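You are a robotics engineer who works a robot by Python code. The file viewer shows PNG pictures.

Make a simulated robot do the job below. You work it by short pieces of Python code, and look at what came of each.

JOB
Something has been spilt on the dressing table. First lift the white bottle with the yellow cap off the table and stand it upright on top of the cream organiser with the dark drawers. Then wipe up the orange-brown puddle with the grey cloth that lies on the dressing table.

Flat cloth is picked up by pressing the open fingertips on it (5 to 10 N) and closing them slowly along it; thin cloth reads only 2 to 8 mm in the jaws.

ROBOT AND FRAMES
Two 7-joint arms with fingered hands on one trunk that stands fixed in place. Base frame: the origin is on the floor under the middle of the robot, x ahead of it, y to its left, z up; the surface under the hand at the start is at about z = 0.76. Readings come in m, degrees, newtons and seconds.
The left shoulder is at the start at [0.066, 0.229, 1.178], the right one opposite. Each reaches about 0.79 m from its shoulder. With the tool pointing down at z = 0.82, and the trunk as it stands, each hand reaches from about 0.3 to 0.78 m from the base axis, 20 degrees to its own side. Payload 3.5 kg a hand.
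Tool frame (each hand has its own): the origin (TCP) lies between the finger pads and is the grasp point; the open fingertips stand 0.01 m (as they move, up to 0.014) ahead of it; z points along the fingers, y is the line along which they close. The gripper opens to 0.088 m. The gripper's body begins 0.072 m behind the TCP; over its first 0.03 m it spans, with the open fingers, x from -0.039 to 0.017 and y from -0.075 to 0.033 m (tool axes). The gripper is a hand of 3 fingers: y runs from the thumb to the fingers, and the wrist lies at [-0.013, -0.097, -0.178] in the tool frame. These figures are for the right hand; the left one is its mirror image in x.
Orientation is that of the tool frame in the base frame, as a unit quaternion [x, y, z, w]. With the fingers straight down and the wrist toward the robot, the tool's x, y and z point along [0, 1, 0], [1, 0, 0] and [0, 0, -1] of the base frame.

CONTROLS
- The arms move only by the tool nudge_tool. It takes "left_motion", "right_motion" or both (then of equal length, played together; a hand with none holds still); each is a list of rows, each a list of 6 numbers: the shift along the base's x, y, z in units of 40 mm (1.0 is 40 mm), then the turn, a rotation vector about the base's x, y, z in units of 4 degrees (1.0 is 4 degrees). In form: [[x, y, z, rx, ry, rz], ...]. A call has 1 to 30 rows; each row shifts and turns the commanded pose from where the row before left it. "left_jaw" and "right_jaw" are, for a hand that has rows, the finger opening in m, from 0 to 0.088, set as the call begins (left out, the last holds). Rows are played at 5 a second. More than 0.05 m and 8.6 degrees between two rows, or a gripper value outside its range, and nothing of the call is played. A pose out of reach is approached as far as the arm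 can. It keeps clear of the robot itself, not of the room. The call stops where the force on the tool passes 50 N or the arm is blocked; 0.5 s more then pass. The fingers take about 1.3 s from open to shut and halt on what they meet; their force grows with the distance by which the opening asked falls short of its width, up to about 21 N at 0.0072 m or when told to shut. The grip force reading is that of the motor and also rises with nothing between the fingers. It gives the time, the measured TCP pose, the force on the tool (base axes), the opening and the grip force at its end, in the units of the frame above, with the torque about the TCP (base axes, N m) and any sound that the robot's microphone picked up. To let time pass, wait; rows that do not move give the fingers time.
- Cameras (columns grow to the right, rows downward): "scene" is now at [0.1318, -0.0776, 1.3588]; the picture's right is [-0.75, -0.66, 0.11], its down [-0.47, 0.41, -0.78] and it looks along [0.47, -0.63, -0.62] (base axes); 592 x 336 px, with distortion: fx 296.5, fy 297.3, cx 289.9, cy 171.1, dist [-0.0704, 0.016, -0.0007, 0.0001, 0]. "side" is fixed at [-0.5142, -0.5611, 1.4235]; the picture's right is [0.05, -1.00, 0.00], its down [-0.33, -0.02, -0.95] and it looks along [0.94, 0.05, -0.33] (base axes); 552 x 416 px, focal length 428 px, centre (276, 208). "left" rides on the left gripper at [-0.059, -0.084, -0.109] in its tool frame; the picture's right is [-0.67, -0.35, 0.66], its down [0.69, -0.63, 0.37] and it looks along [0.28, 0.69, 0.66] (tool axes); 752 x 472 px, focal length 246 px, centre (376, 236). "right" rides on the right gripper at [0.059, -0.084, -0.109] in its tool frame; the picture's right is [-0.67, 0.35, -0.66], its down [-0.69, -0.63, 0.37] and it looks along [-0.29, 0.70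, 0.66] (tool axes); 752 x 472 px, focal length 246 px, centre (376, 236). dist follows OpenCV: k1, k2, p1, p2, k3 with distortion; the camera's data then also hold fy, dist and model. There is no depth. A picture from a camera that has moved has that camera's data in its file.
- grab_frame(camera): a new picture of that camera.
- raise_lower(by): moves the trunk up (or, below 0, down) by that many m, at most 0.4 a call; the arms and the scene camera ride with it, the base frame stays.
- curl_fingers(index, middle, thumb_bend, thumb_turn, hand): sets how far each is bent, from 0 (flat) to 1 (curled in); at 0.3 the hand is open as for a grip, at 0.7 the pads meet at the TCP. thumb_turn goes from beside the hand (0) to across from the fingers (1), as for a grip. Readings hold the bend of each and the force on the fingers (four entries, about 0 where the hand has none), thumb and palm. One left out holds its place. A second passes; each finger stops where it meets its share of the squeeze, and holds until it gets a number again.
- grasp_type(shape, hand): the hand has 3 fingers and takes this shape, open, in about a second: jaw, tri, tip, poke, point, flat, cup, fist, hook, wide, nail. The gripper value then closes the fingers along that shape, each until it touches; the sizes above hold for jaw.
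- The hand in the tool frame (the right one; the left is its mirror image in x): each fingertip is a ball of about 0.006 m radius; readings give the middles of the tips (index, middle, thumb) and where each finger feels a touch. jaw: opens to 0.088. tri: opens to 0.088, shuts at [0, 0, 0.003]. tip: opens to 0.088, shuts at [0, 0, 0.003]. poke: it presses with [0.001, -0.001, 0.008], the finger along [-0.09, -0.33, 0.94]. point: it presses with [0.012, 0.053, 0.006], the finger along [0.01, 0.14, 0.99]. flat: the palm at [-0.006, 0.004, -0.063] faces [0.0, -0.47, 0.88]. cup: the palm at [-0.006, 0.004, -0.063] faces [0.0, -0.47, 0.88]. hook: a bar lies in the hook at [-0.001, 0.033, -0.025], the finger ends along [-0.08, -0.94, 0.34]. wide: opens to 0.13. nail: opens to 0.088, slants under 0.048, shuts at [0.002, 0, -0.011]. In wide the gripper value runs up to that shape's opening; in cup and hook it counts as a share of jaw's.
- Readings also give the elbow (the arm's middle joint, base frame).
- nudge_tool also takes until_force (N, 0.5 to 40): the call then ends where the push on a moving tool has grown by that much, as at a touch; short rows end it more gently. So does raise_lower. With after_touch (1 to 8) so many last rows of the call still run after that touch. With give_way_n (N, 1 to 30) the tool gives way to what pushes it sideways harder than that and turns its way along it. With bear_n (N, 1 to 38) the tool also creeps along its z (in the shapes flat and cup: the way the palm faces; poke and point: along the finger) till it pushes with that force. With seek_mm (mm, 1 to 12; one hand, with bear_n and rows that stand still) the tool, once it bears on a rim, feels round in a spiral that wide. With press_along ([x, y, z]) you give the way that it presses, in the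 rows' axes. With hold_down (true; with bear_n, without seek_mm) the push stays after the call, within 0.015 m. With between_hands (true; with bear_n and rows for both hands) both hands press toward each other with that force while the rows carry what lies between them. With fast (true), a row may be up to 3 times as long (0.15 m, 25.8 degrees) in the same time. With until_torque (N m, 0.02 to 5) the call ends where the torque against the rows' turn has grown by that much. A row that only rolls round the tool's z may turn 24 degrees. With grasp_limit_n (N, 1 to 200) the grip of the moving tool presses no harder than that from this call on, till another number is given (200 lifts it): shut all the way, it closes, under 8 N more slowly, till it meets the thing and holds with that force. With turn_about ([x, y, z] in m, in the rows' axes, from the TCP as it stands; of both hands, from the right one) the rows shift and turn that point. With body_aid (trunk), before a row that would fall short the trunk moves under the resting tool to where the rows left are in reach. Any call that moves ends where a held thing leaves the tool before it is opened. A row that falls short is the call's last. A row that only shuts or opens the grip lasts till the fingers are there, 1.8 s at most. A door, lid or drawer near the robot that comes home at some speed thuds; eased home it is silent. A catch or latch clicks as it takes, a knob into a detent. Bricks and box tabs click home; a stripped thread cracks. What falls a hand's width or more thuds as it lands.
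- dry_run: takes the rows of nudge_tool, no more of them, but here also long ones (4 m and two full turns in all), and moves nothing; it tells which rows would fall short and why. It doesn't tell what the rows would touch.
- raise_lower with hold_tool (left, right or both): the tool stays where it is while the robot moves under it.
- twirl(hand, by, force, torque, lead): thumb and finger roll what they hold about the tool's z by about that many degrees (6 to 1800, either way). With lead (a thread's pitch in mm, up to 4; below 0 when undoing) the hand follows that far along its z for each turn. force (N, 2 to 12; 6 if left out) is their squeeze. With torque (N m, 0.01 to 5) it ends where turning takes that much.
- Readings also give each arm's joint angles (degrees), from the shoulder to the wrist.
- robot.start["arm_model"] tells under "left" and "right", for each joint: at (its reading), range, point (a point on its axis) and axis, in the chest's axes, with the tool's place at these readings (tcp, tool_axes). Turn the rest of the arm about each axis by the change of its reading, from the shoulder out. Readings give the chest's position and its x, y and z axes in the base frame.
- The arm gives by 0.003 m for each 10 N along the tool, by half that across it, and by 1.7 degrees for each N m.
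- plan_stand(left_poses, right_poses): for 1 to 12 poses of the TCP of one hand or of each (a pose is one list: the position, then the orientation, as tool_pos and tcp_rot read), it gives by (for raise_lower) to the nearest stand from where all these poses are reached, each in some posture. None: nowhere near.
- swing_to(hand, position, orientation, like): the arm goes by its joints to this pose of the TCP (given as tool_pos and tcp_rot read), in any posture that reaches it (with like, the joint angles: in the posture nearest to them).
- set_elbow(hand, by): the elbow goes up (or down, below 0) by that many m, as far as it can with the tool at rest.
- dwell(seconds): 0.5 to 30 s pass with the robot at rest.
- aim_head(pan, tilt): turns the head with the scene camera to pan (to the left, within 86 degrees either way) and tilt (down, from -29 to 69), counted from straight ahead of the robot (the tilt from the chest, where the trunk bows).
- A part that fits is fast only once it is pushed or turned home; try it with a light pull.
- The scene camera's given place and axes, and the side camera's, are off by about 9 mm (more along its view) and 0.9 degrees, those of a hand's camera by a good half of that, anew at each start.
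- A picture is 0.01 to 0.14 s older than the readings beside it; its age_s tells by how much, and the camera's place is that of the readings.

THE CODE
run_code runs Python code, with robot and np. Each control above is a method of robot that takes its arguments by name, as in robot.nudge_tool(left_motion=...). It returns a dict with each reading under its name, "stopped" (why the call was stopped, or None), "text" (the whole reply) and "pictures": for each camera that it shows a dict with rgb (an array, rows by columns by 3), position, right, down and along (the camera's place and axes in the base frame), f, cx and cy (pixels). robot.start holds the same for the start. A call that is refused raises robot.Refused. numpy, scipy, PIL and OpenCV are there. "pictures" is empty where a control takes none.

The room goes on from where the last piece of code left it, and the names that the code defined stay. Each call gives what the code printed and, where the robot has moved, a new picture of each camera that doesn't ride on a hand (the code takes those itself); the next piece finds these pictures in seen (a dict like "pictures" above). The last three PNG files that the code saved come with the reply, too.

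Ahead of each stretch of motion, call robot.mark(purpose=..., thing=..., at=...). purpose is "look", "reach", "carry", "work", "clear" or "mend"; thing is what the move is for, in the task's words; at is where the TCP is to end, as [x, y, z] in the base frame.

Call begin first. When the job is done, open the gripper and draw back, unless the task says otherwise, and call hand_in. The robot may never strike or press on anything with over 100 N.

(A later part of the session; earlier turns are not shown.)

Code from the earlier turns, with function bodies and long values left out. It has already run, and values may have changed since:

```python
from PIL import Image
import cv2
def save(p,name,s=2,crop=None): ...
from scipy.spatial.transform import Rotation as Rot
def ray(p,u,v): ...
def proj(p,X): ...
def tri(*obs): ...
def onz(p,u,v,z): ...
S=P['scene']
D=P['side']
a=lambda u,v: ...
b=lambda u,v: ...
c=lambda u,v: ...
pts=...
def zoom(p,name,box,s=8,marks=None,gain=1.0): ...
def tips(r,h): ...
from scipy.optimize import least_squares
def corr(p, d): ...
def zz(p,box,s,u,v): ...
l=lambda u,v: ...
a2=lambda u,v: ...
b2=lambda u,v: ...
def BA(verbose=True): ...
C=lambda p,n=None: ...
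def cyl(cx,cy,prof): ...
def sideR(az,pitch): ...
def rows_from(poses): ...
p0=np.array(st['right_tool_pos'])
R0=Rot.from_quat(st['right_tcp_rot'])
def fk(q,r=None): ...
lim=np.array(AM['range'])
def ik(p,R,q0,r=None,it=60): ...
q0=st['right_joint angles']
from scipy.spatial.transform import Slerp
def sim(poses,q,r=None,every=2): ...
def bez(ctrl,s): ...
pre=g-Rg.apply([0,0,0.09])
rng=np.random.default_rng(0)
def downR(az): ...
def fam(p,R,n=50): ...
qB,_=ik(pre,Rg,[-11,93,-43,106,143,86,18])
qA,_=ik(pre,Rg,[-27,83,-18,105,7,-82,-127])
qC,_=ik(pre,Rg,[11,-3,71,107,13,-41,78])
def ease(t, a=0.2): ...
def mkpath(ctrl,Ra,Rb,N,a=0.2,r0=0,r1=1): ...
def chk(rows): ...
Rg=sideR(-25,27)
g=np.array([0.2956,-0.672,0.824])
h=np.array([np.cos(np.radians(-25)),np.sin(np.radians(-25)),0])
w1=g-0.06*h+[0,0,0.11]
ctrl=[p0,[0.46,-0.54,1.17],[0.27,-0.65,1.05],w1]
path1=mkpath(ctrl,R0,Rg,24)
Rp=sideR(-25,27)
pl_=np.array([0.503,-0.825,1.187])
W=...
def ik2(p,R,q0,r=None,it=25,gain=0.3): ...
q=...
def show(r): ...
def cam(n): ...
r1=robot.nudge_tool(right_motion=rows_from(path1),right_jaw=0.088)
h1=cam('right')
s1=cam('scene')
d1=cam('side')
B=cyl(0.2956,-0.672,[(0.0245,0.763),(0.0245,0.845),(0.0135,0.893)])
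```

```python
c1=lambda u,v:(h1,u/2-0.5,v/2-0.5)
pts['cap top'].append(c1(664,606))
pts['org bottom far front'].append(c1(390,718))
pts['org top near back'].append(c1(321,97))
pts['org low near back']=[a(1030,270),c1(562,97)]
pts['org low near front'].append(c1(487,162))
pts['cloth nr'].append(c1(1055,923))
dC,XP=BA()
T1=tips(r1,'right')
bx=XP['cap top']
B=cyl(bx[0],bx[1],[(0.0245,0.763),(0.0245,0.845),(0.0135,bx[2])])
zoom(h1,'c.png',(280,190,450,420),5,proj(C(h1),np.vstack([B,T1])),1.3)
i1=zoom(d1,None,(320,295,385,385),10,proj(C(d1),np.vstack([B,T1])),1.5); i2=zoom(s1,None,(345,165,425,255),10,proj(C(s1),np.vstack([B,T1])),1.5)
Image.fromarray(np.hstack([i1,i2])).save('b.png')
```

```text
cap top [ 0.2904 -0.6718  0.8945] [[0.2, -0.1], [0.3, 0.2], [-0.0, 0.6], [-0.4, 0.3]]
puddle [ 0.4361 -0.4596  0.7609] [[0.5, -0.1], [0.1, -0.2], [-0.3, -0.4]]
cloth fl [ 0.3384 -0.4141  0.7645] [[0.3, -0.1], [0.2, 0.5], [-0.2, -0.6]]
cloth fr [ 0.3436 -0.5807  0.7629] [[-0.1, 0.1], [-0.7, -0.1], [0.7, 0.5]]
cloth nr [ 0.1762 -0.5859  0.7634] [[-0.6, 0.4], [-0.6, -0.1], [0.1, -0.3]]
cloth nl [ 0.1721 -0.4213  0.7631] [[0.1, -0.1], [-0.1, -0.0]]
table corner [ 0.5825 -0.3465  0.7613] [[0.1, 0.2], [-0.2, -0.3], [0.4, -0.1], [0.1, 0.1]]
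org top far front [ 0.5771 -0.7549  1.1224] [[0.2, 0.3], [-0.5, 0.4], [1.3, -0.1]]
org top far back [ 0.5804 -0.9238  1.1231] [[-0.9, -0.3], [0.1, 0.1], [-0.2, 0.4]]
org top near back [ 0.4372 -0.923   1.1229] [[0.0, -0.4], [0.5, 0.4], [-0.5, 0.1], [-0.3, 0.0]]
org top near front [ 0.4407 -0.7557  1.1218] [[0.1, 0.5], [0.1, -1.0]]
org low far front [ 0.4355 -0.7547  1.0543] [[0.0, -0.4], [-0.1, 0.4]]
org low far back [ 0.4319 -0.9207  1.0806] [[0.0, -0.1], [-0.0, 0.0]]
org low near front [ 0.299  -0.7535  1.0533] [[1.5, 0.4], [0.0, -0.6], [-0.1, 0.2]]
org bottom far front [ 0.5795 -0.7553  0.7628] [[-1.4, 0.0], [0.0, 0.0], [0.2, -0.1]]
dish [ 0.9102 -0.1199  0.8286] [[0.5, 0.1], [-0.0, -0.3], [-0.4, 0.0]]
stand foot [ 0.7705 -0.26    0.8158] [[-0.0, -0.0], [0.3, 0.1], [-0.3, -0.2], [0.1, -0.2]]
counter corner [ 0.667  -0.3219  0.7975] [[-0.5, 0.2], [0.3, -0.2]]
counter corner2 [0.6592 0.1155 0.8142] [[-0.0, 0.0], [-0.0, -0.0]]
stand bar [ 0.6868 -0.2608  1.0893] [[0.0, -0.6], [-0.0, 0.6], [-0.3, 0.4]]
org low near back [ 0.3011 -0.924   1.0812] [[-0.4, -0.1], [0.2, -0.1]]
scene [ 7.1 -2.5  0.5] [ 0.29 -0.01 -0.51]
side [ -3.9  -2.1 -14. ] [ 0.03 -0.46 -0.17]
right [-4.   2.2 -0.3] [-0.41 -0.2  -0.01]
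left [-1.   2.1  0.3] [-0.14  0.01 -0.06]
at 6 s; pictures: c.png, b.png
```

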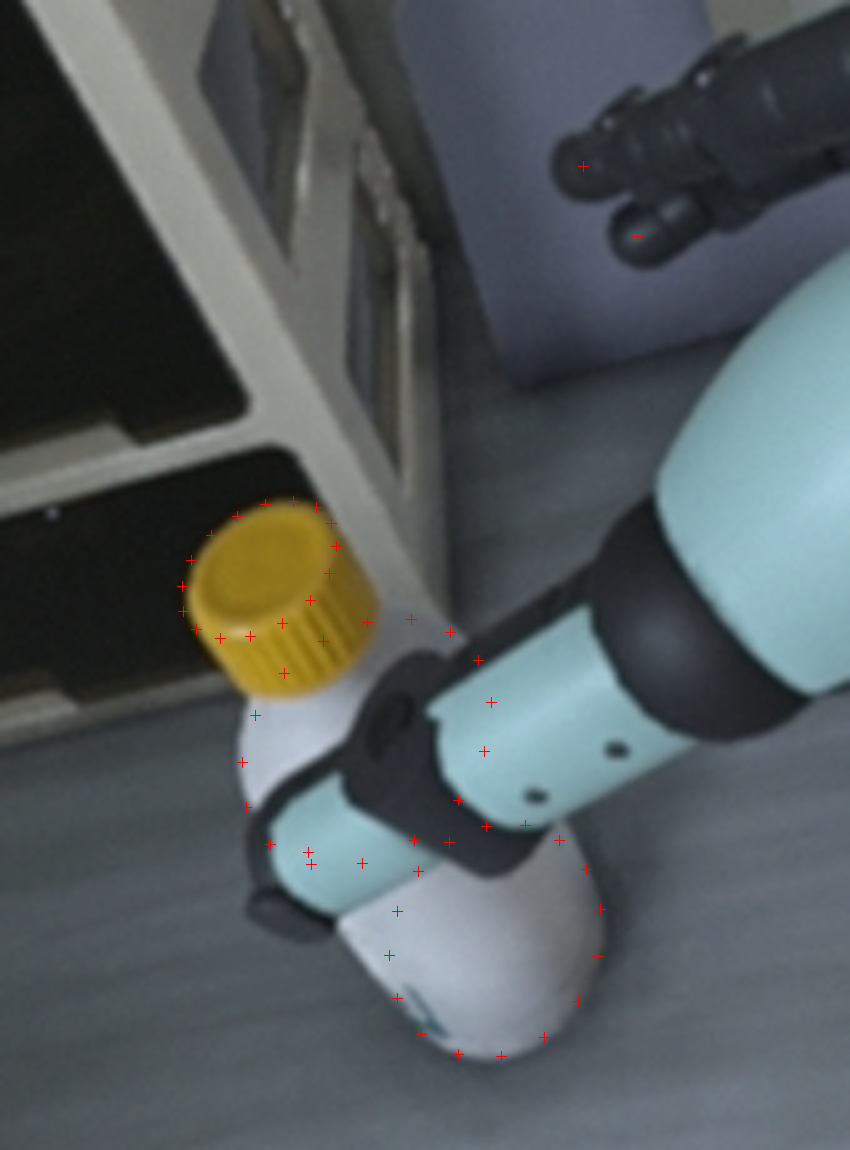

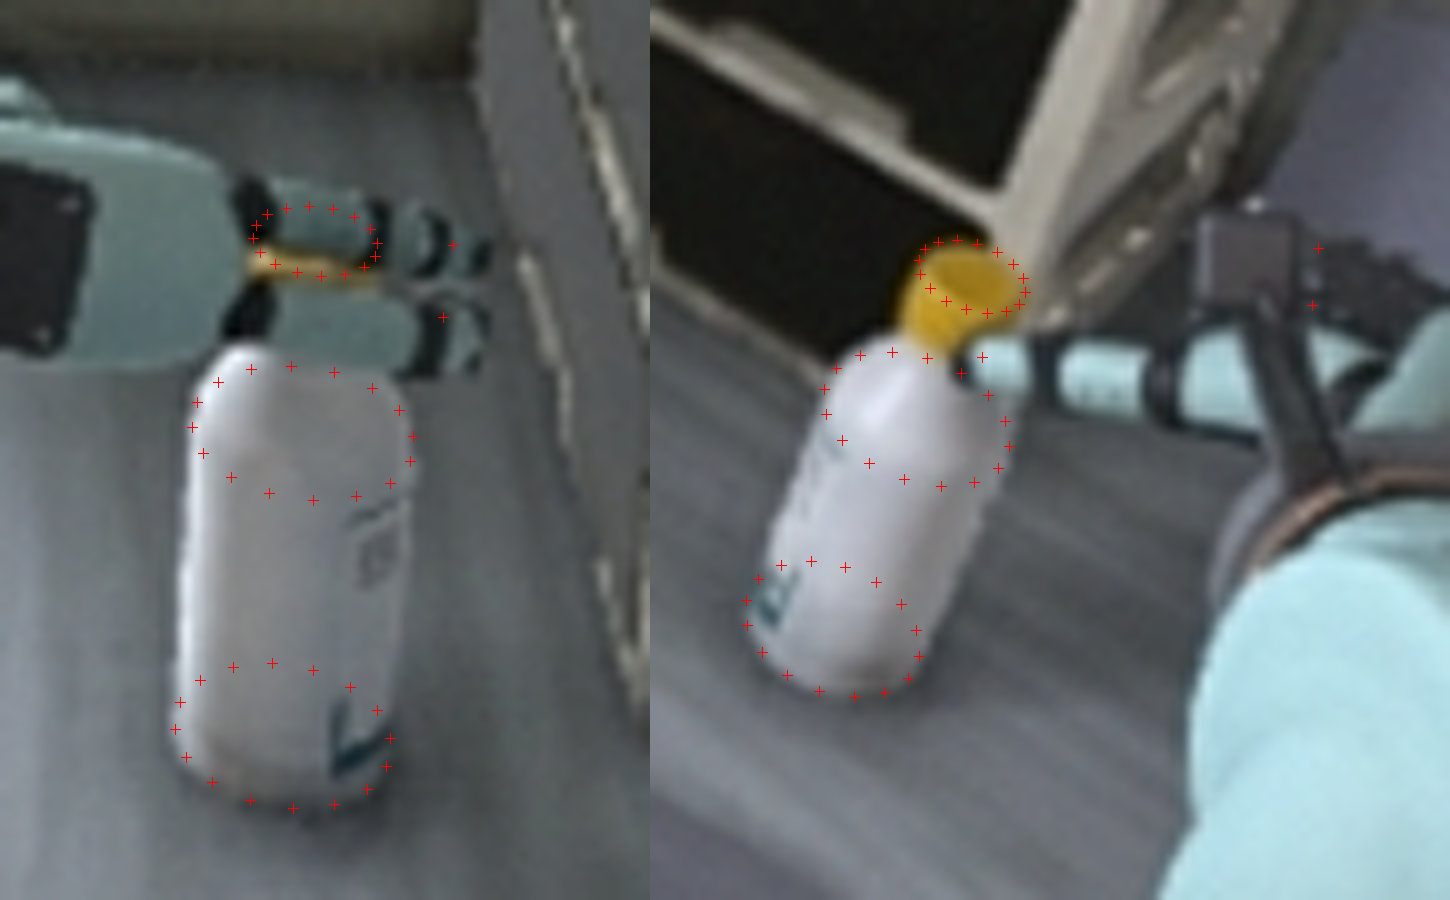

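```python
def pose(r): return np.array(r['right_tool_pos']),Rot.from_quat(r['right_tcp_rot'])
g=np.array([0.2904,-0.672,0.824])+0.003*h
pa,Ra=pose(r1)
path2=mkpath([pa,[0.245,-0.651,0.845],g],Rg,Rg,9,a=0.3)
print(chk(rows_from(path2)))
robot.mark(purpose='reach',thing='white bottle with the yellow cap',at=[float(x) for x in g])
r2=robot.nudge_tool(right_motion=rows_from(path2))
show(r2)
h2=cam('right')
zoom(h2,'a.png',(180,120,560,472),3,proj(C(h2),np.vstack([B,tips(r2,'right')])),1.3)
if r2['stopped'] is None and np.linalg.norm(pose(r2)[0]-g)<0.005 and np.linalg.norm(r2['right_ft_force'])<2.5:
    r3=robot.nudge_tool(right_motion=[[0]*6],right_jaw=0.0,grasp_limit_n=15)
    show(r3);print(r3['text'])
    h3=cam('right');d3=cam('side');s3=cam('scene')
    zoom(h3,'c.png',(180,120,560,472),3,proj(C(h3),np.vstack([B,tips(r3,'right')])),1.3)
    i1=zoom(d3,None,(300,295,385,385),9,None,1.5); i2=zoom(s3,None,(335,165,415,255),9,None,1.5)
    Image.fromarray(np.hstack([i1,i2])).save('b.png')
```

```text
(np.float64(0.02130232565986952), np.float64(0.0))
stopped None
time 8.5
right_tool_pos [0.2928, -0.6747, 0.8235]
right_tcp_rot [0.833, -0.186, 0.508, 0.113]
right_ft_force [0.0, 0.1, -0.5]
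right_ft_torque [-0.01, -0.02, -0.01]
right_width 0.0876
right_grasp_force 0.0
right_finger forces [0.2, 0.0, 0.0, 0.0, 0.0, 0.1]
right_joint angles [6.2, -0.3, 65.2, 108.0, 9.4, -44.4, 88.4]
right_elbow [0.055, -0.2655, 0.8396]
chest position [0.0137, -0.0007, 1.1477]
["right joints allow a turn about the tool's z of: [150.0, -300.0]"]
stopped None
time 10.6
right_tool_pos [0.2932, -0.6745, 0.8237]
right_tcp_rot [0.833, -0.187, 0.508, 0.114]
right_ft_force [-0.7, 1.1, -0.5]
right_ft_torque [0.01, 0.02, -0.01]
right_width 0.0408
right_grasp_force 15.4
right_finger forces [5.0, 3.2, 0.1, 0.0, 8.7, 0.0]
right_joint angles [6.2, -0.3, 65.2, 108.1, 9.4, -44.6, 88.4]
right_elbow [0.055, -0.2655, 0.8396]
chest position [0.0139, -0.0007, 1.1477]
["right joints allow a turn about the tool's z of: [150.0, -300.0]"]
time: 10.6
left_tool_pos: [0.399, -0.0775, 1.34]
left_tcp_rot: [0.707, 0.707, 0.0, -0.001]
left_ft_force: [-0.6, 0.2, 1.5]
left_mean force: [0.05, 0.24, 0.09]
left_ft_torque: [0.03, 0.02, 0.0]
left_width: 0.0876
left_grasp_force: 0.1
left_shape: jaw
left_bend: [0.3, 0.3, 0.3, 0.97]
left_finger forces: [0.0, 0.0, 0.0, 0.1, 0.1, 0.1]
left_fingertips: [[-0.0051, 0.0491, 0.0019], [0.0094, 0.0502, 0.0031], [-0.0003, -0.0498, 0.0012]]
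left_joint angles: [153.4, 33.0, -83.7, 73.2, 147.6, -115.9, 112.0]
left_elbow: [0.2321, 0.1985, 1.4307]
right_tool_pos: [0.2932, -0.6745, 0.8237]
right_tcp_rot: [0.833, -0.187, 0.508, 0.114]
right_ft_force: [-0.7, 1.1, -0.5]
right_mean force: [-0.05, 0.07, 0.02]
right_ft_torque: [0.01, 0.02, -0.01]
right_width: 0.0408
right_grasp_force: 15.4
right_shape: jaw
right_bend: [0.53, 0.51, 0.51, 1.0]
right_finger forces: [5.0, 3.2, 0.1, 0.0, 8.7, 0.0]
right_fingertips: [[0.0058, 0.0248, 0.0035], [-0.0086, 0.0271, 0.0035], [-0.0006, -0.0272, 0.001]]
right_touch: [[0.0037, 0.0223, 0.0012], [-0.0094, 0.023, 0.0031], [-0.0001, -0.0232, 0.0019]]
right_joint angles: [6.2, -0.3, 65.2, 108.1, 9.4, -44.6, 88.4]
right_elbow: [0.055, -0.2655, 0.8396]
right joints allow a turn about the tool's z of: [150.0, -300.0]
trunk travel left (down, up): [-0.225, 0.23]
chest position: [0.0139, -0.0007, 1.1477]
chest axes: [[0.99, 0.0002, -0.1413], [0.0, 1.0, 0.0014], [0.1413, -0.0014, 0.99]]
head pan, tilt: [-48.8, 32.8]
at 11 s; pictures: scene, side, a.png, c.png, b.png
```

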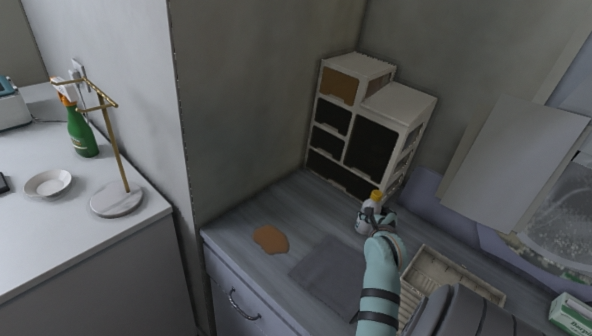

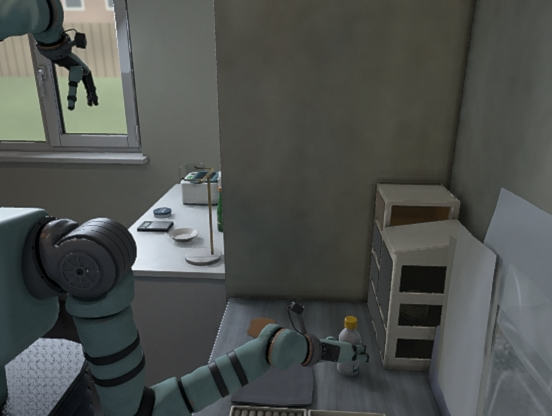

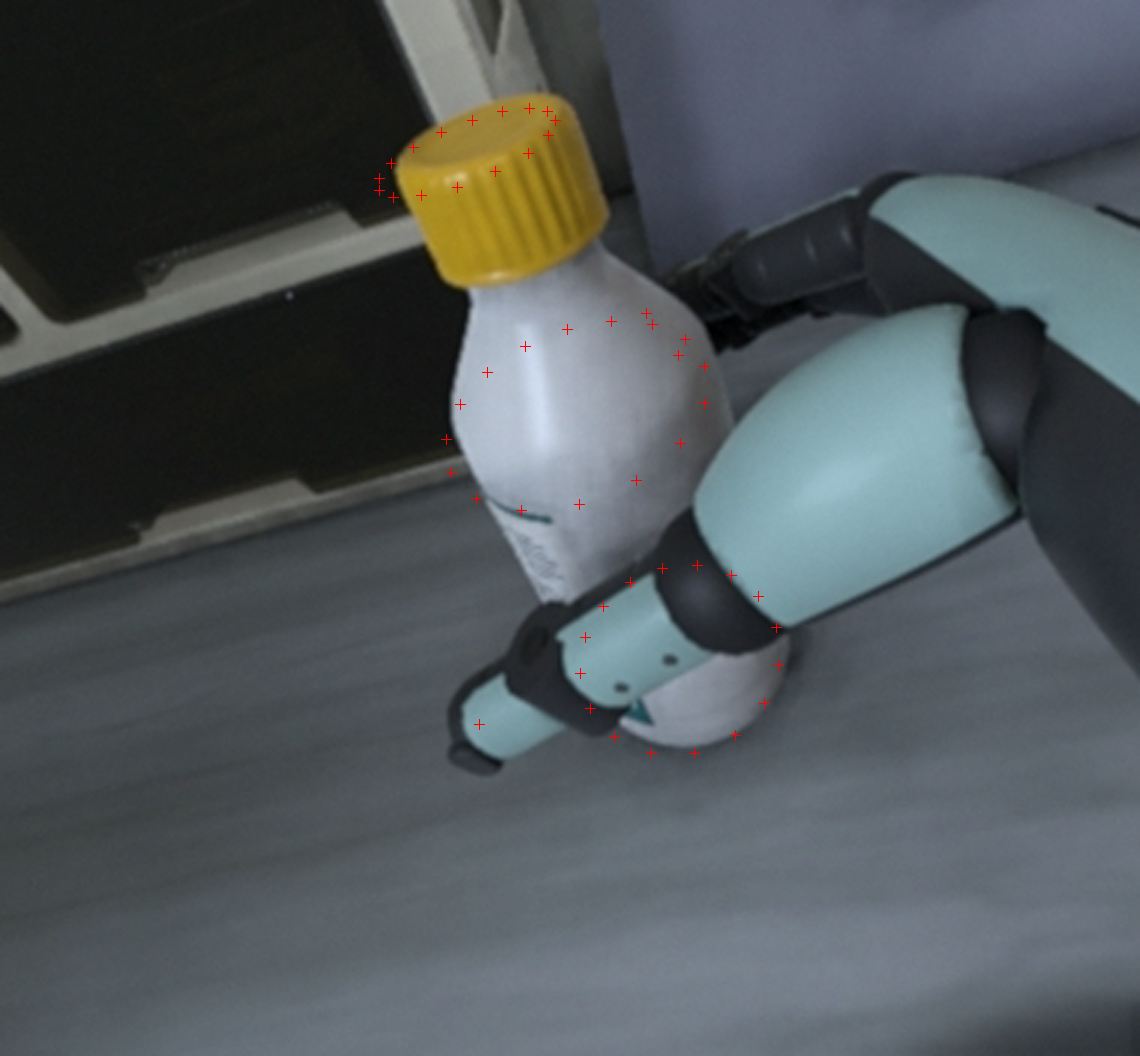

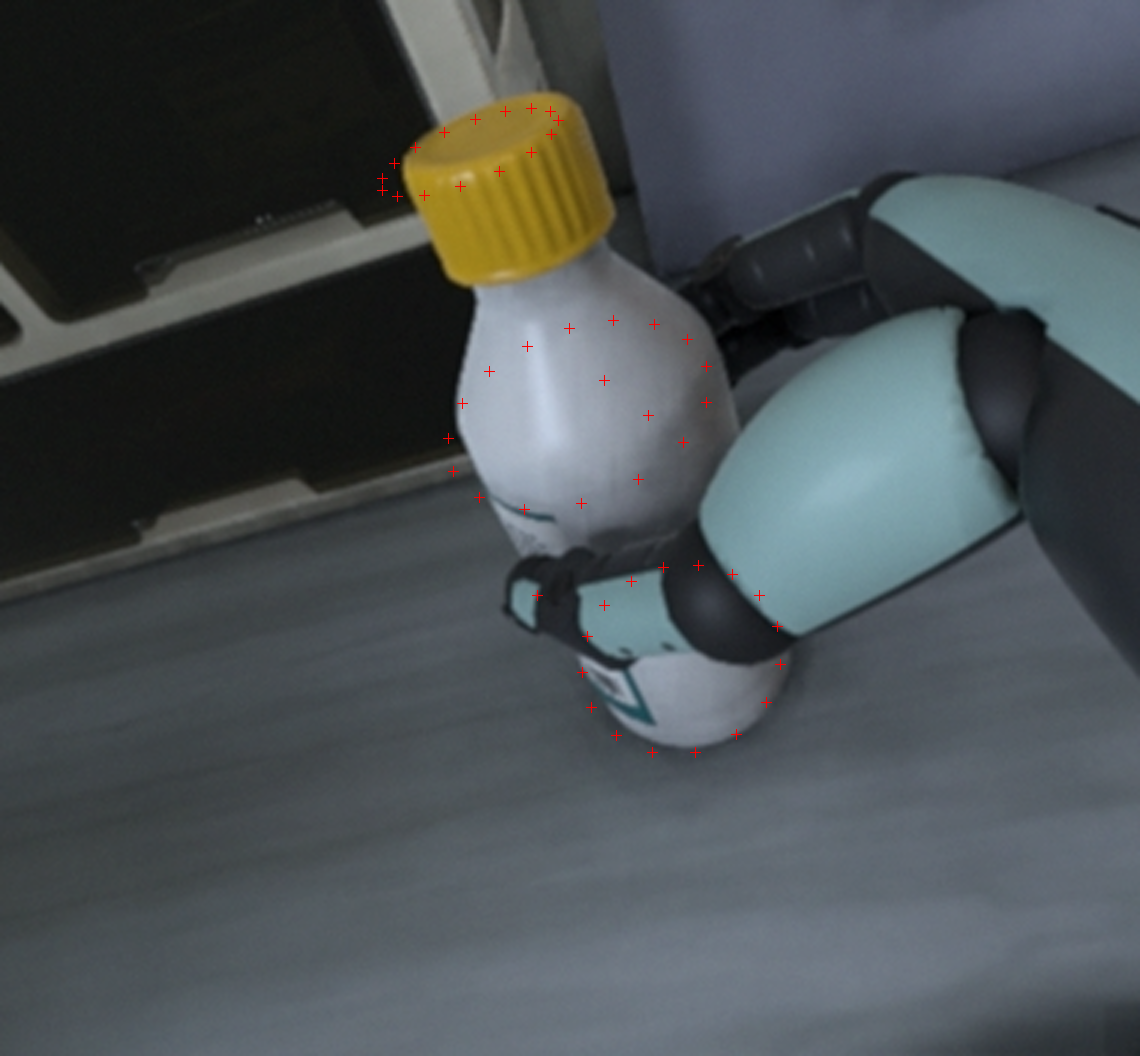

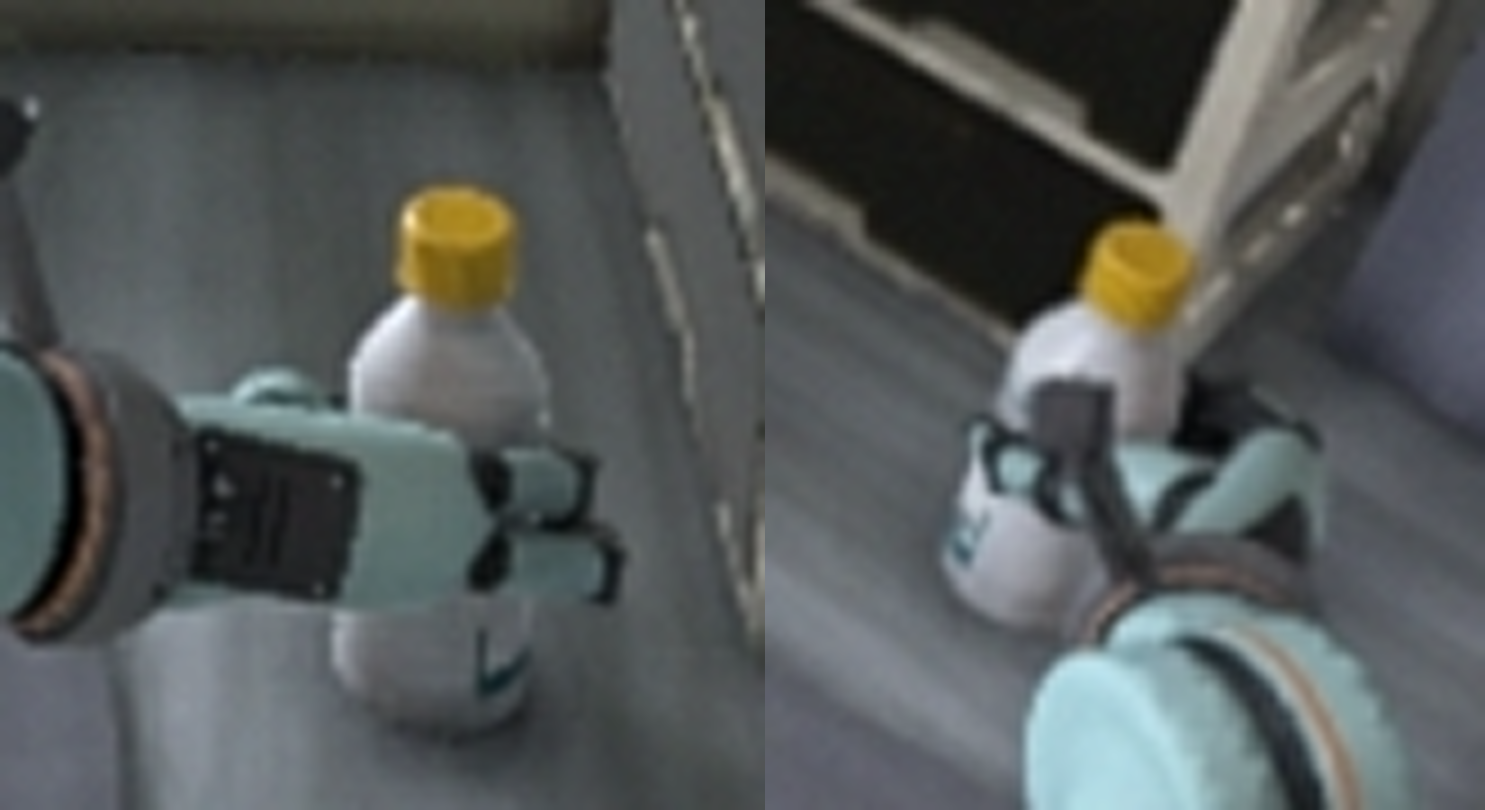

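```python
place=np.array([0.502,-0.826,1.1225+0.0635])
robot.mark(purpose='carry',thing='white bottle with the yellow cap',at=[float(x) for x in place])
pa,Ra=pose(r3)
path3=mkpath([pa,pa+[0,0.004,0.05]],Rg,Rg,5,a=0.3)
r4=robot.nudge_tool(right_motion=rows_from(path3))
show(r4);print(r4.get('right_touch'),r4['right_fingertips'])
h4=cam('right')
i1=zoom(h3,None,(280,130,480,400),3.5,None,1.3);i2=zoom(h4,None,(280,130,480,400),3.5,None,1.3)
Image.fromarray(np.hstack([i1,i2])).save('b.png')
```

```text
stopped stopped in row 5 (right hand): the held thing left the tool; the commanded pose is now the measured one
time 12.1
right_tool_pos [0.2938, -0.6698, 0.8695]
right_tcp_rot [0.834, -0.187, 0.507, 0.113]
right_ft_force [0.7, -0.2, -0.4]
right_ft_torque [0.01, -0.04, 0.01]
right_width 0.0043
right_grasp_force 0.1
right_finger forces [0.0, 0.3, 0.0, 0.0, 0.2, 0.0]
right_joint angles [7.8, 0.9, 66.3, 115.7, 13.4, -55.7, 89.9]
right_elbow [0.0654, -0.27, 0.8445]
chest position [0.0138, -0.0006, 1.1477]
["right joints allow a turn about the tool's z of: [150.0, -310.0]", 'stopped in row 5 (right hand): the held thing left the tool; the commanded pose is now the measured one']
None [[0.005, 0.0078, 0.0044], [-0.0087, 0.0117, 0.0033], [0.0, -0.0089, 0.0025]]
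at 12 s; pictures: scene, side, b.png
```

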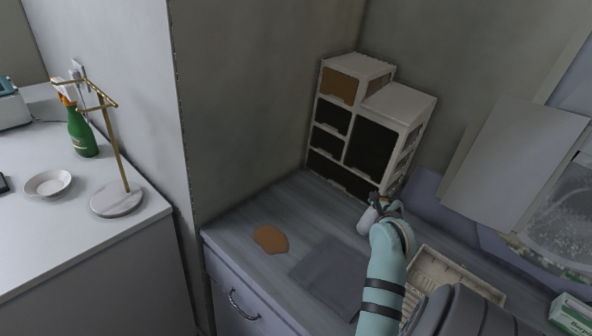

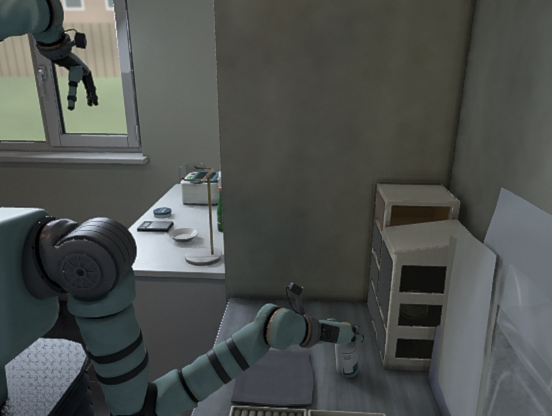

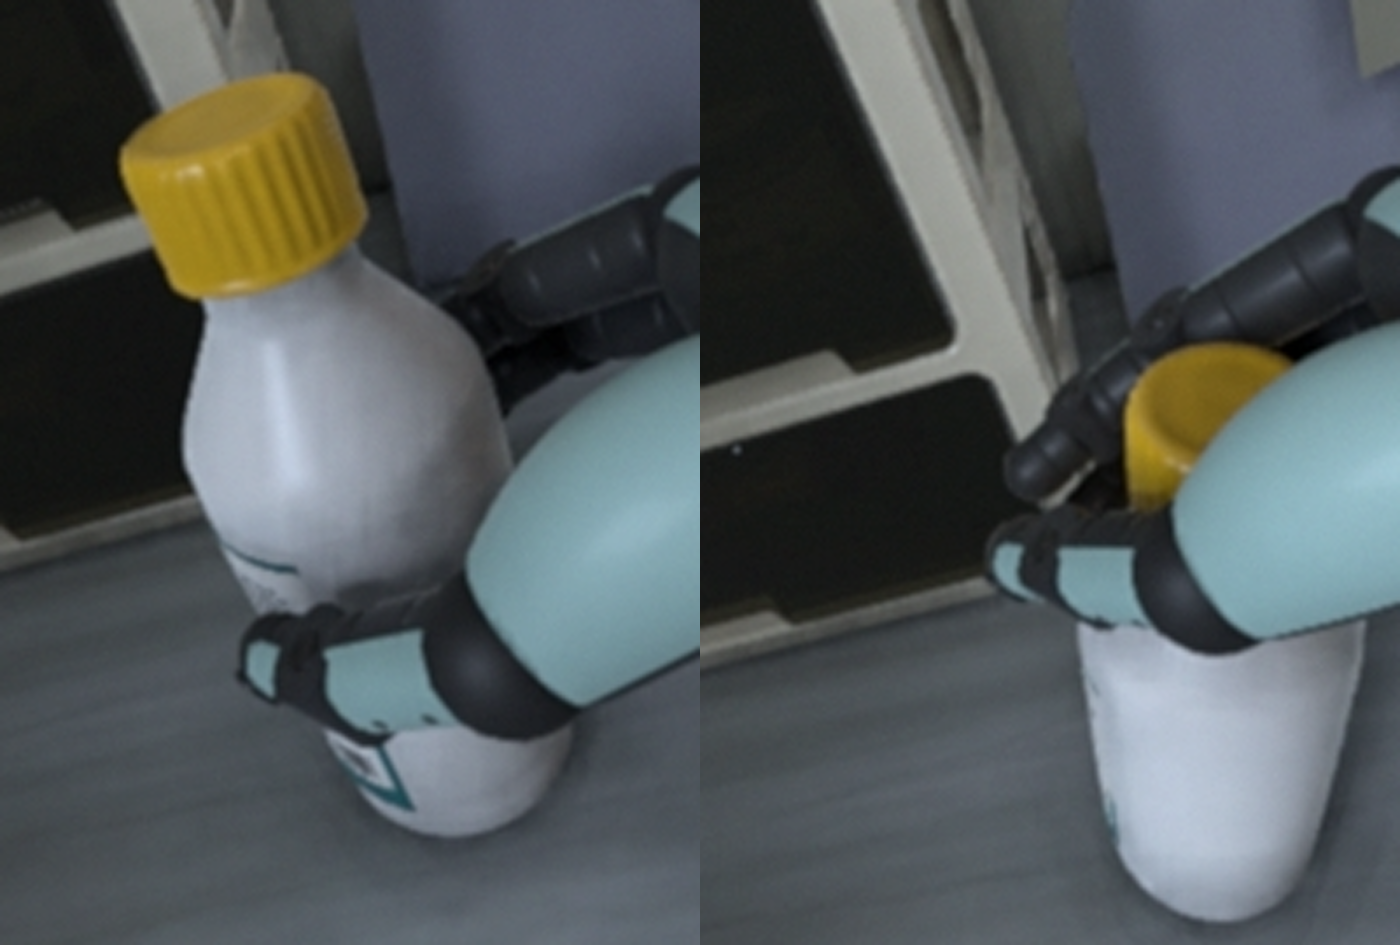

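```python
h5=cam('right');d5=cam('side');s5=cam('scene')
zoom(h5,'c.png',(300,150,620,430),4,None,1.3)
i1=zoom(d5,None,(300,295,385,385),9,None,1.5); i2=zoom(s5,None,(335,165,415,255),9,None,1.5)
Image.fromarray(np.hstack([i1,i2])).save('b.png')
print(r4['text'])
```

```text
time: 12.1
left_tool_pos: [0.3987, -0.0775, 1.34]
left_tcp_rot: [0.707, 0.707, 0.0, -0.001]
left_ft_force: [0.7, -0.3, 0.3]
left_ft_torque: [-0.03, -0.02, 0.01]
left_width: 0.0876
left_grasp_force: 0.1
left_shape: jaw
left_bend: [0.3, 0.3, 0.3, 0.97]
left_finger forces: [0.0, 0.0, 0.1, 0.0, 0.1, 0.0]
left_fingertips: [[-0.0051, 0.0491, 0.0019], [0.0094, 0.0502, 0.0031], [-0.0003, -0.0498, 0.0012]]
left_joint angles: [153.4, 33.0, -83.7, 73.2, 147.6, -115.9, 112.0]
left_elbow: [0.2321, 0.1985, 1.4307]
right_tool_pos: [0.2938, -0.6698, 0.8695]
right_tcp_rot: [0.834, -0.187, 0.507, 0.113]
right_ft_force: [0.7, -0.2, -0.4]
right_ft_torque: [0.01, -0.04, 0.01]
right_width: 0.0043
right_grasp_force: 0.1
right_shape: jaw
right_bend: [0.67, 0.65, 0.68, 1.0]
right_finger forces: [0.0, 0.3, 0.0, 0.0, 0.2, 0.0]
right_fingertips: [[0.005, 0.0078, 0.0044], [-0.0087, 0.0117, 0.0033], [0.0, -0.0089, 0.0025]]
right_joint angles: [7.8, 0.9, 66.3, 115.7, 13.4, -55.7, 89.9]
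right_elbow: [0.0654, -0.27, 0.8445]
right joints allow a turn about the tool's z of: [150.0, -310.0]
trunk travel left (down, up): [-0.225, 0.229]
chest position: [0.0138, -0.0006, 1.1477]
chest axes: [[0.99, 0.0002, -0.1412], [0.0, 1.0, 0.0013], [0.1412, -0.0013, 0.99]]
head pan, tilt: [-48.8, 32.8]
stopped in row 5 (right hand): the held thing left the tool; the commanded pose is now the measured one
at 12 s; pictures: c.png, b.png
```

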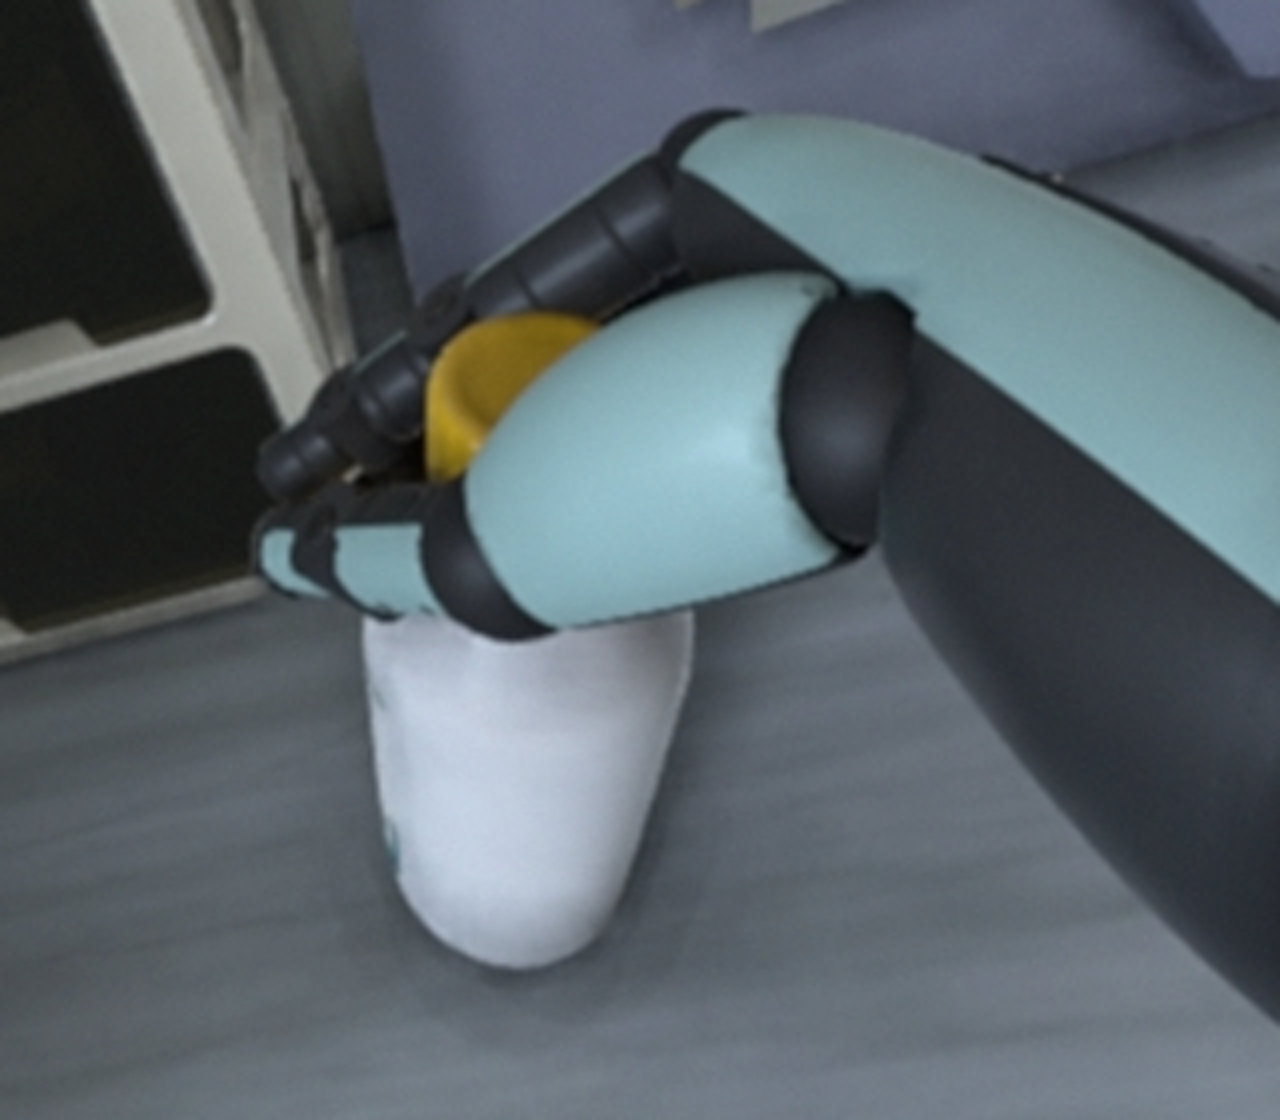

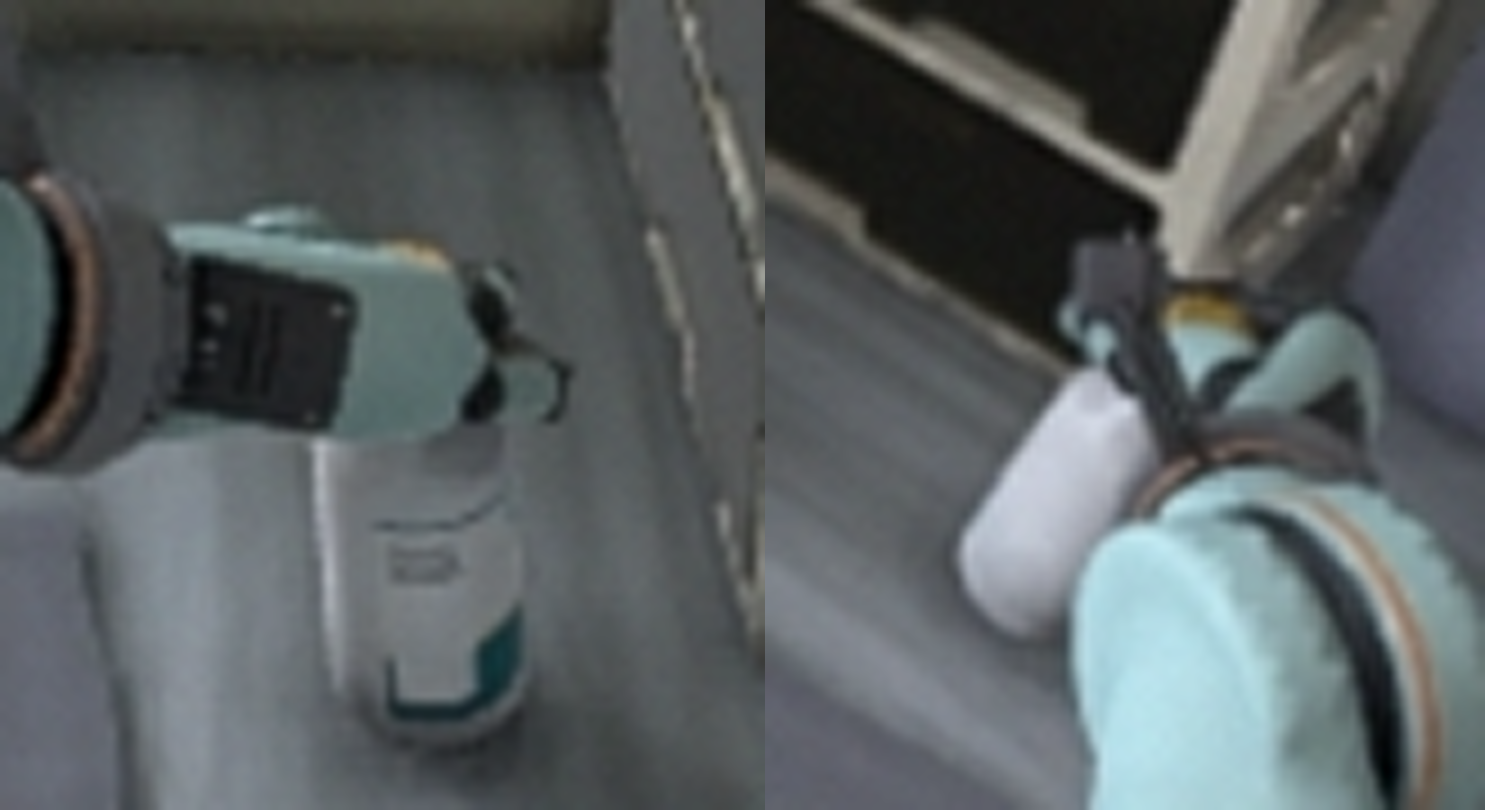

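```python
prof=[(0.022,0.0),(0.0245,0.004),(0.0245,0.03),(0.0245,0.06),(0.0245,0.087),(0.021,0.097),(0.011,0.112)]
capp=[(0.0132,0.114),(0.0132,0.131),(0.012,0.133)]
def bpts(x,pf,n=48):
    t=np.linspace(0,2*np.pi,n,endpoint=False)
    L=np.vstack([np.stack([r*np.cos(t),r*np.sin(t),z+0*t],1) for r,z in pf])
    return Rot.from_rotvec([x[3],x[4],0]).apply(L)+x[:3]
def sdist(p,x,pf,uv):
    hull=cv2.convexHull(proj(p,bpts(x,pf)).astype(np.float32))
    return [cv2.pointPolygonTest(hull,(float(u),float(v)),True) for u,v in uv]
def fitb(obs,x0,ontable=None):
    def res(x):
        r=[]
        for p,pf,uv,s in obs: r+=list(np.array(sdist(p,x,pf,uv))/s)
        if ontable is not None: r.append((bpts(x,prof)[:,2].min()-ontable)/0.002)
        return np.array(r)
    o=least_squares(res,x0,diff_step=None,x_scale=[.01,.01,.01,.1,.1],jac=lambda x:np.stack([(res(x+e)-res(x-e))/(2*e.sum()) for e in np.diag([2e-4]*3+[2e-3]*2)],1),loss='soft_l1')
    x=o.x;ax=Rot.from_rotvec([x[3],x[4],0]).apply([0,0,1])
    print('base',x[:3].round(4),'axis',ax.round(3),'tilt',np.degrees(np.arccos(ax[2])).round(1),'az',np.degrees(np.arctan2(ax[1],ax[0])).round(0),'cap',(x[:3]+0.133*ax).round(4),'res',np.round(o.fun,1))
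    return x
def uvs(box,s,L,dx=0): return [(box[0]+(u-dx)/s-.5,box[1]+v/s-.5) for u,v in L]
obs=[(C(h5),prof,uvs((300,150),4,[(364,640),(372,740),(385,830),(402,890),(450,945),(520,968),(580,950),(620,895),(660,780),(692,650)]),1.5),
 (C(h5),capp,uvs((300,150),4,[(427,400),(445,355),(480,325),(540,312),(595,322),(428,460)]),1.5),
 (C(d5),prof,uvs((300,295),9,[(310,460),(320,580),(333,680),(440,745),(520,700),(526,600),(508,480)]),0.7),
 (C(s5),prof,uvs((335,165),9,[(1070,378),(1020,445),(975,510),(958,560),(985,615),(1030,638)],765),0.7)]
xb=fitb(obs,np.array([0.29,-0.672,0.765,-0.1,-0.2]),0.7605)
ax=Rot.from_rotvec([xb[3],xb[4],0]).apply([0,0,1])
pa,Ra=pose(r4)
print('cap top in tool',Ra.inv().apply(xb[:3]+0.133*ax-pa),'neck',Ra.inv().apply(xb[:3]+0.113*ax-pa),'axis',Ra.inv().apply(ax))
Bp=bpts(xb,[prof[1],prof[4],capp[0],capp[1]],16)
zoom(h5,'c.png',(300,150,620,430),4,proj(C(h5),Bp),1.3)
i1=zoom(d5,None,(300,295,385,385),9,proj(C(d5),Bp),1.5); i2=zoom(s5,None,(335,165,415,255),9,proj(C(s5),Bp),1.5)
Image.fromarray(np.hstack([i1,i2])).save('b.png')
# the bottle before it was gripped, in the tool frame
obs2=[(C(h2),prof,uvs((180,120),3,[(452,410),(480,490),(530,585),(640,733),(690,746),(750,725),(788,665),(728,400)]),1.5),
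 (C(h2),capp,uvs((180,120),3,[(397,170),(420,135),(470,108),(535,94),(570,108),(606,205),(440,270),(480,287)]),1.5),
 (C(D),prof,uvs((320,305),10,[(188,330),(180,480),(170,620),(290,703),(395,620),(405,480),(413,340)]),0.7),
 (C(S),prof,uvs((340,175),10,[(825,300),(780,410),(748,520),(850,595),(925,560),(975,430),(1013,330)],600),0.7)]
xb0=fitb(obs2,np.array([0.29,-0.672,0.7605,0,0]),0.7605)
pa3,Ra3=pose(r3);print('axis at grip height, tool frame',Ra3.inv().apply([xb0[0],xb0[1],0.8237]-pa3))
```

```text
base [ 0.2832 -0.6693  0.766 ] axis [-0.191  0.11   0.975] tilt 12.7 az 150.0 cap [ 0.2579 -0.6547  0.8957] res [ 0.5 -0.1  0.3  0.5  0.4  0.1  0.1  0.4 -0.4  0.5 -0.1  0.3 -0.  -0.4
 -0.7 -0.2 -0.6 -0.5 -0.1 -0.5 -0.7 -0.5  1.6 -0.8 -1.1 -1.  -1.3 -1.
 -0.2  0.3]
cap top in tool [ 0.00534759  0.0016434  -0.04664194] neck [-0.00994635  0.00202922 -0.03375992] axis [ 0.76469696 -0.01929089 -0.64410125]
base [ 0.2878 -0.6704  0.7637] axis [-0.003 -0.016  1.   ] tilt 0.9 az -100.0 cap [ 0.2875 -0.6725  0.8966] res [ 1.4  0.4 -0.1  1.5  0.3 -0.5 -0.4  0.3 -0.3  0.1 -0.2  0.3  0.  -0.9
 -0.6  1.  -0.6 -0.1 -0.2  0.4 -0.8 -0.3  0.5 -0.7 -1.1 -1.3 -0.1  0.3
  1.3  1.7  1.4]
axis at grip height, tool frame [-0.00302468 -0.00140014 -0.00587319]
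at 12 s; pictures: c.png, b.png
```

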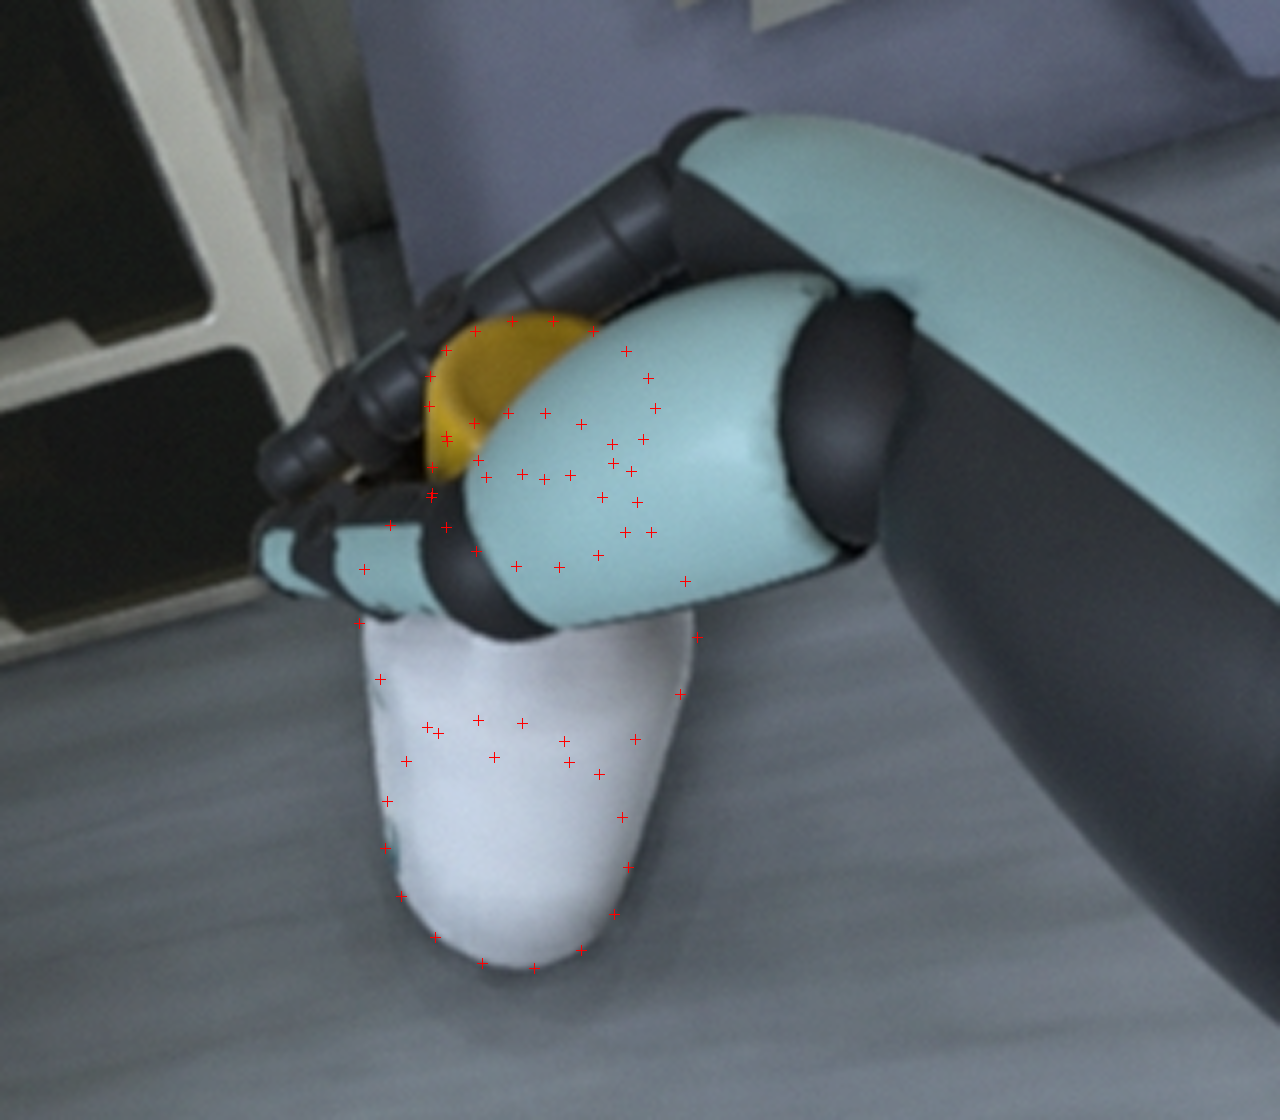

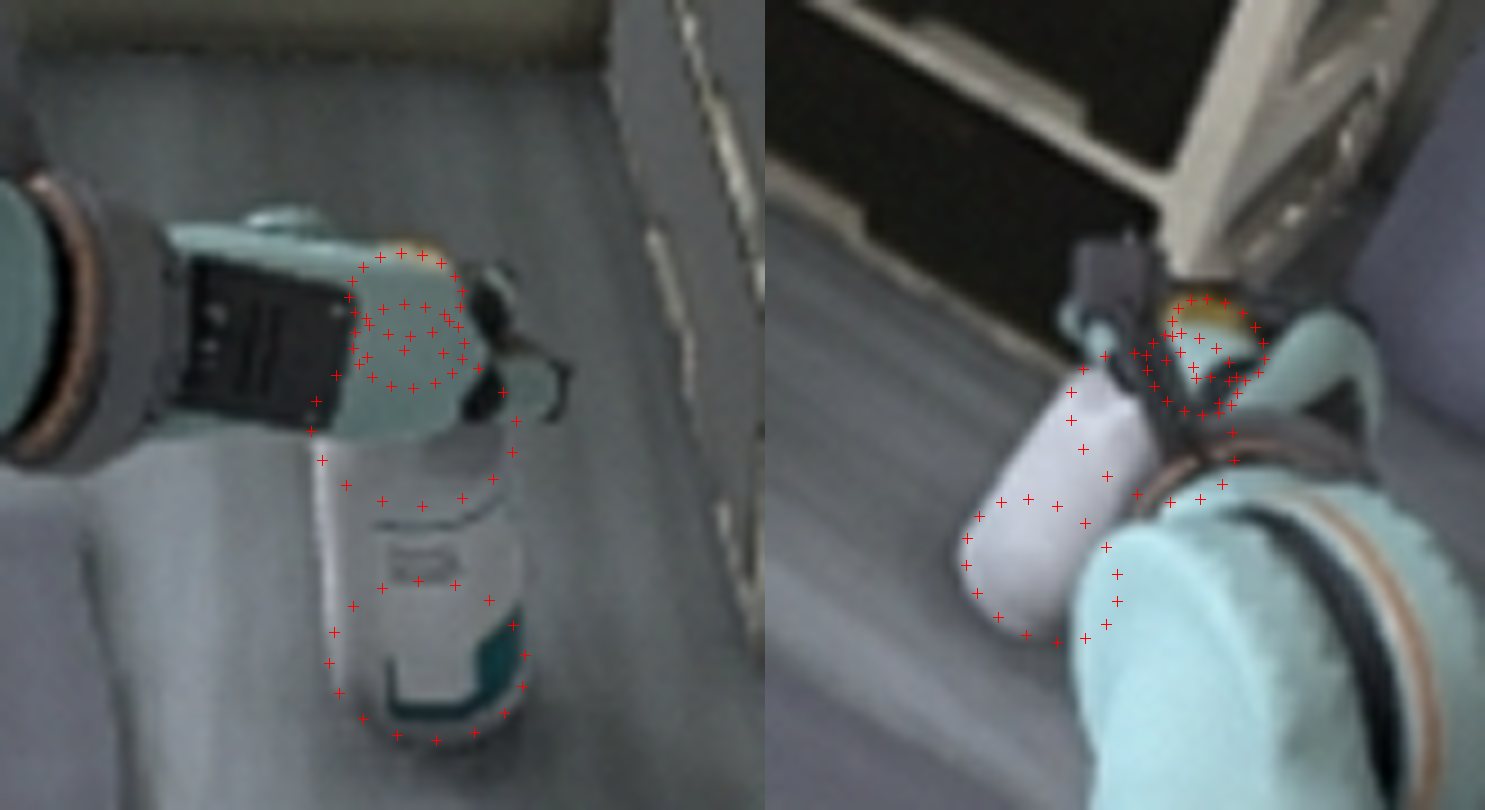

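```python
robot.mark(purpose='mend',thing='white bottle with the yellow cap',at=[float(x) for x in pa])
r5=robot.nudge_tool(right_motion=[[0]*6]*6,right_jaw=0.08)
show(r5)
h6=cam('right');d6=cam('side');s6=cam('scene')
zoom(h6,'c.png',(280,150,560,430),4,None,1.3)
i1=zoom(d6,None,(300,295,385,385),9,None,1.5); i2=zoom(s6,None,(335,165,415,255),9,None,1.5)
Image.fromarray(np.hstack([i1,i2])).save('b.png')
```

```text
stopped None
time 15.2
right_tool_pos [0.2939, -0.6699, 0.8695]
right_tcp_rot [0.834, -0.186, 0.507, 0.113]
right_ft_force [-0.5, 0.3, 0.1]
right_ft_torque [-0.05, 0.02, 0.01]
right_width 0.079
right_grasp_force 0.0
right_finger forces [0.1, 0.0, 0.0, 0.0, 0.0, 0.0]
right_joint angles [7.8, 0.9, 66.3, 115.7, 13.3, -55.7, 89.9]
right_elbow [0.0654, -0.27, 0.8445]
chest position [0.0138, -0.0007, 1.1477]
["right joints allow a turn about the tool's z of: [150.0, -310.0]"]
at 15 s; pictures: scene, side, c.png, b.png
```

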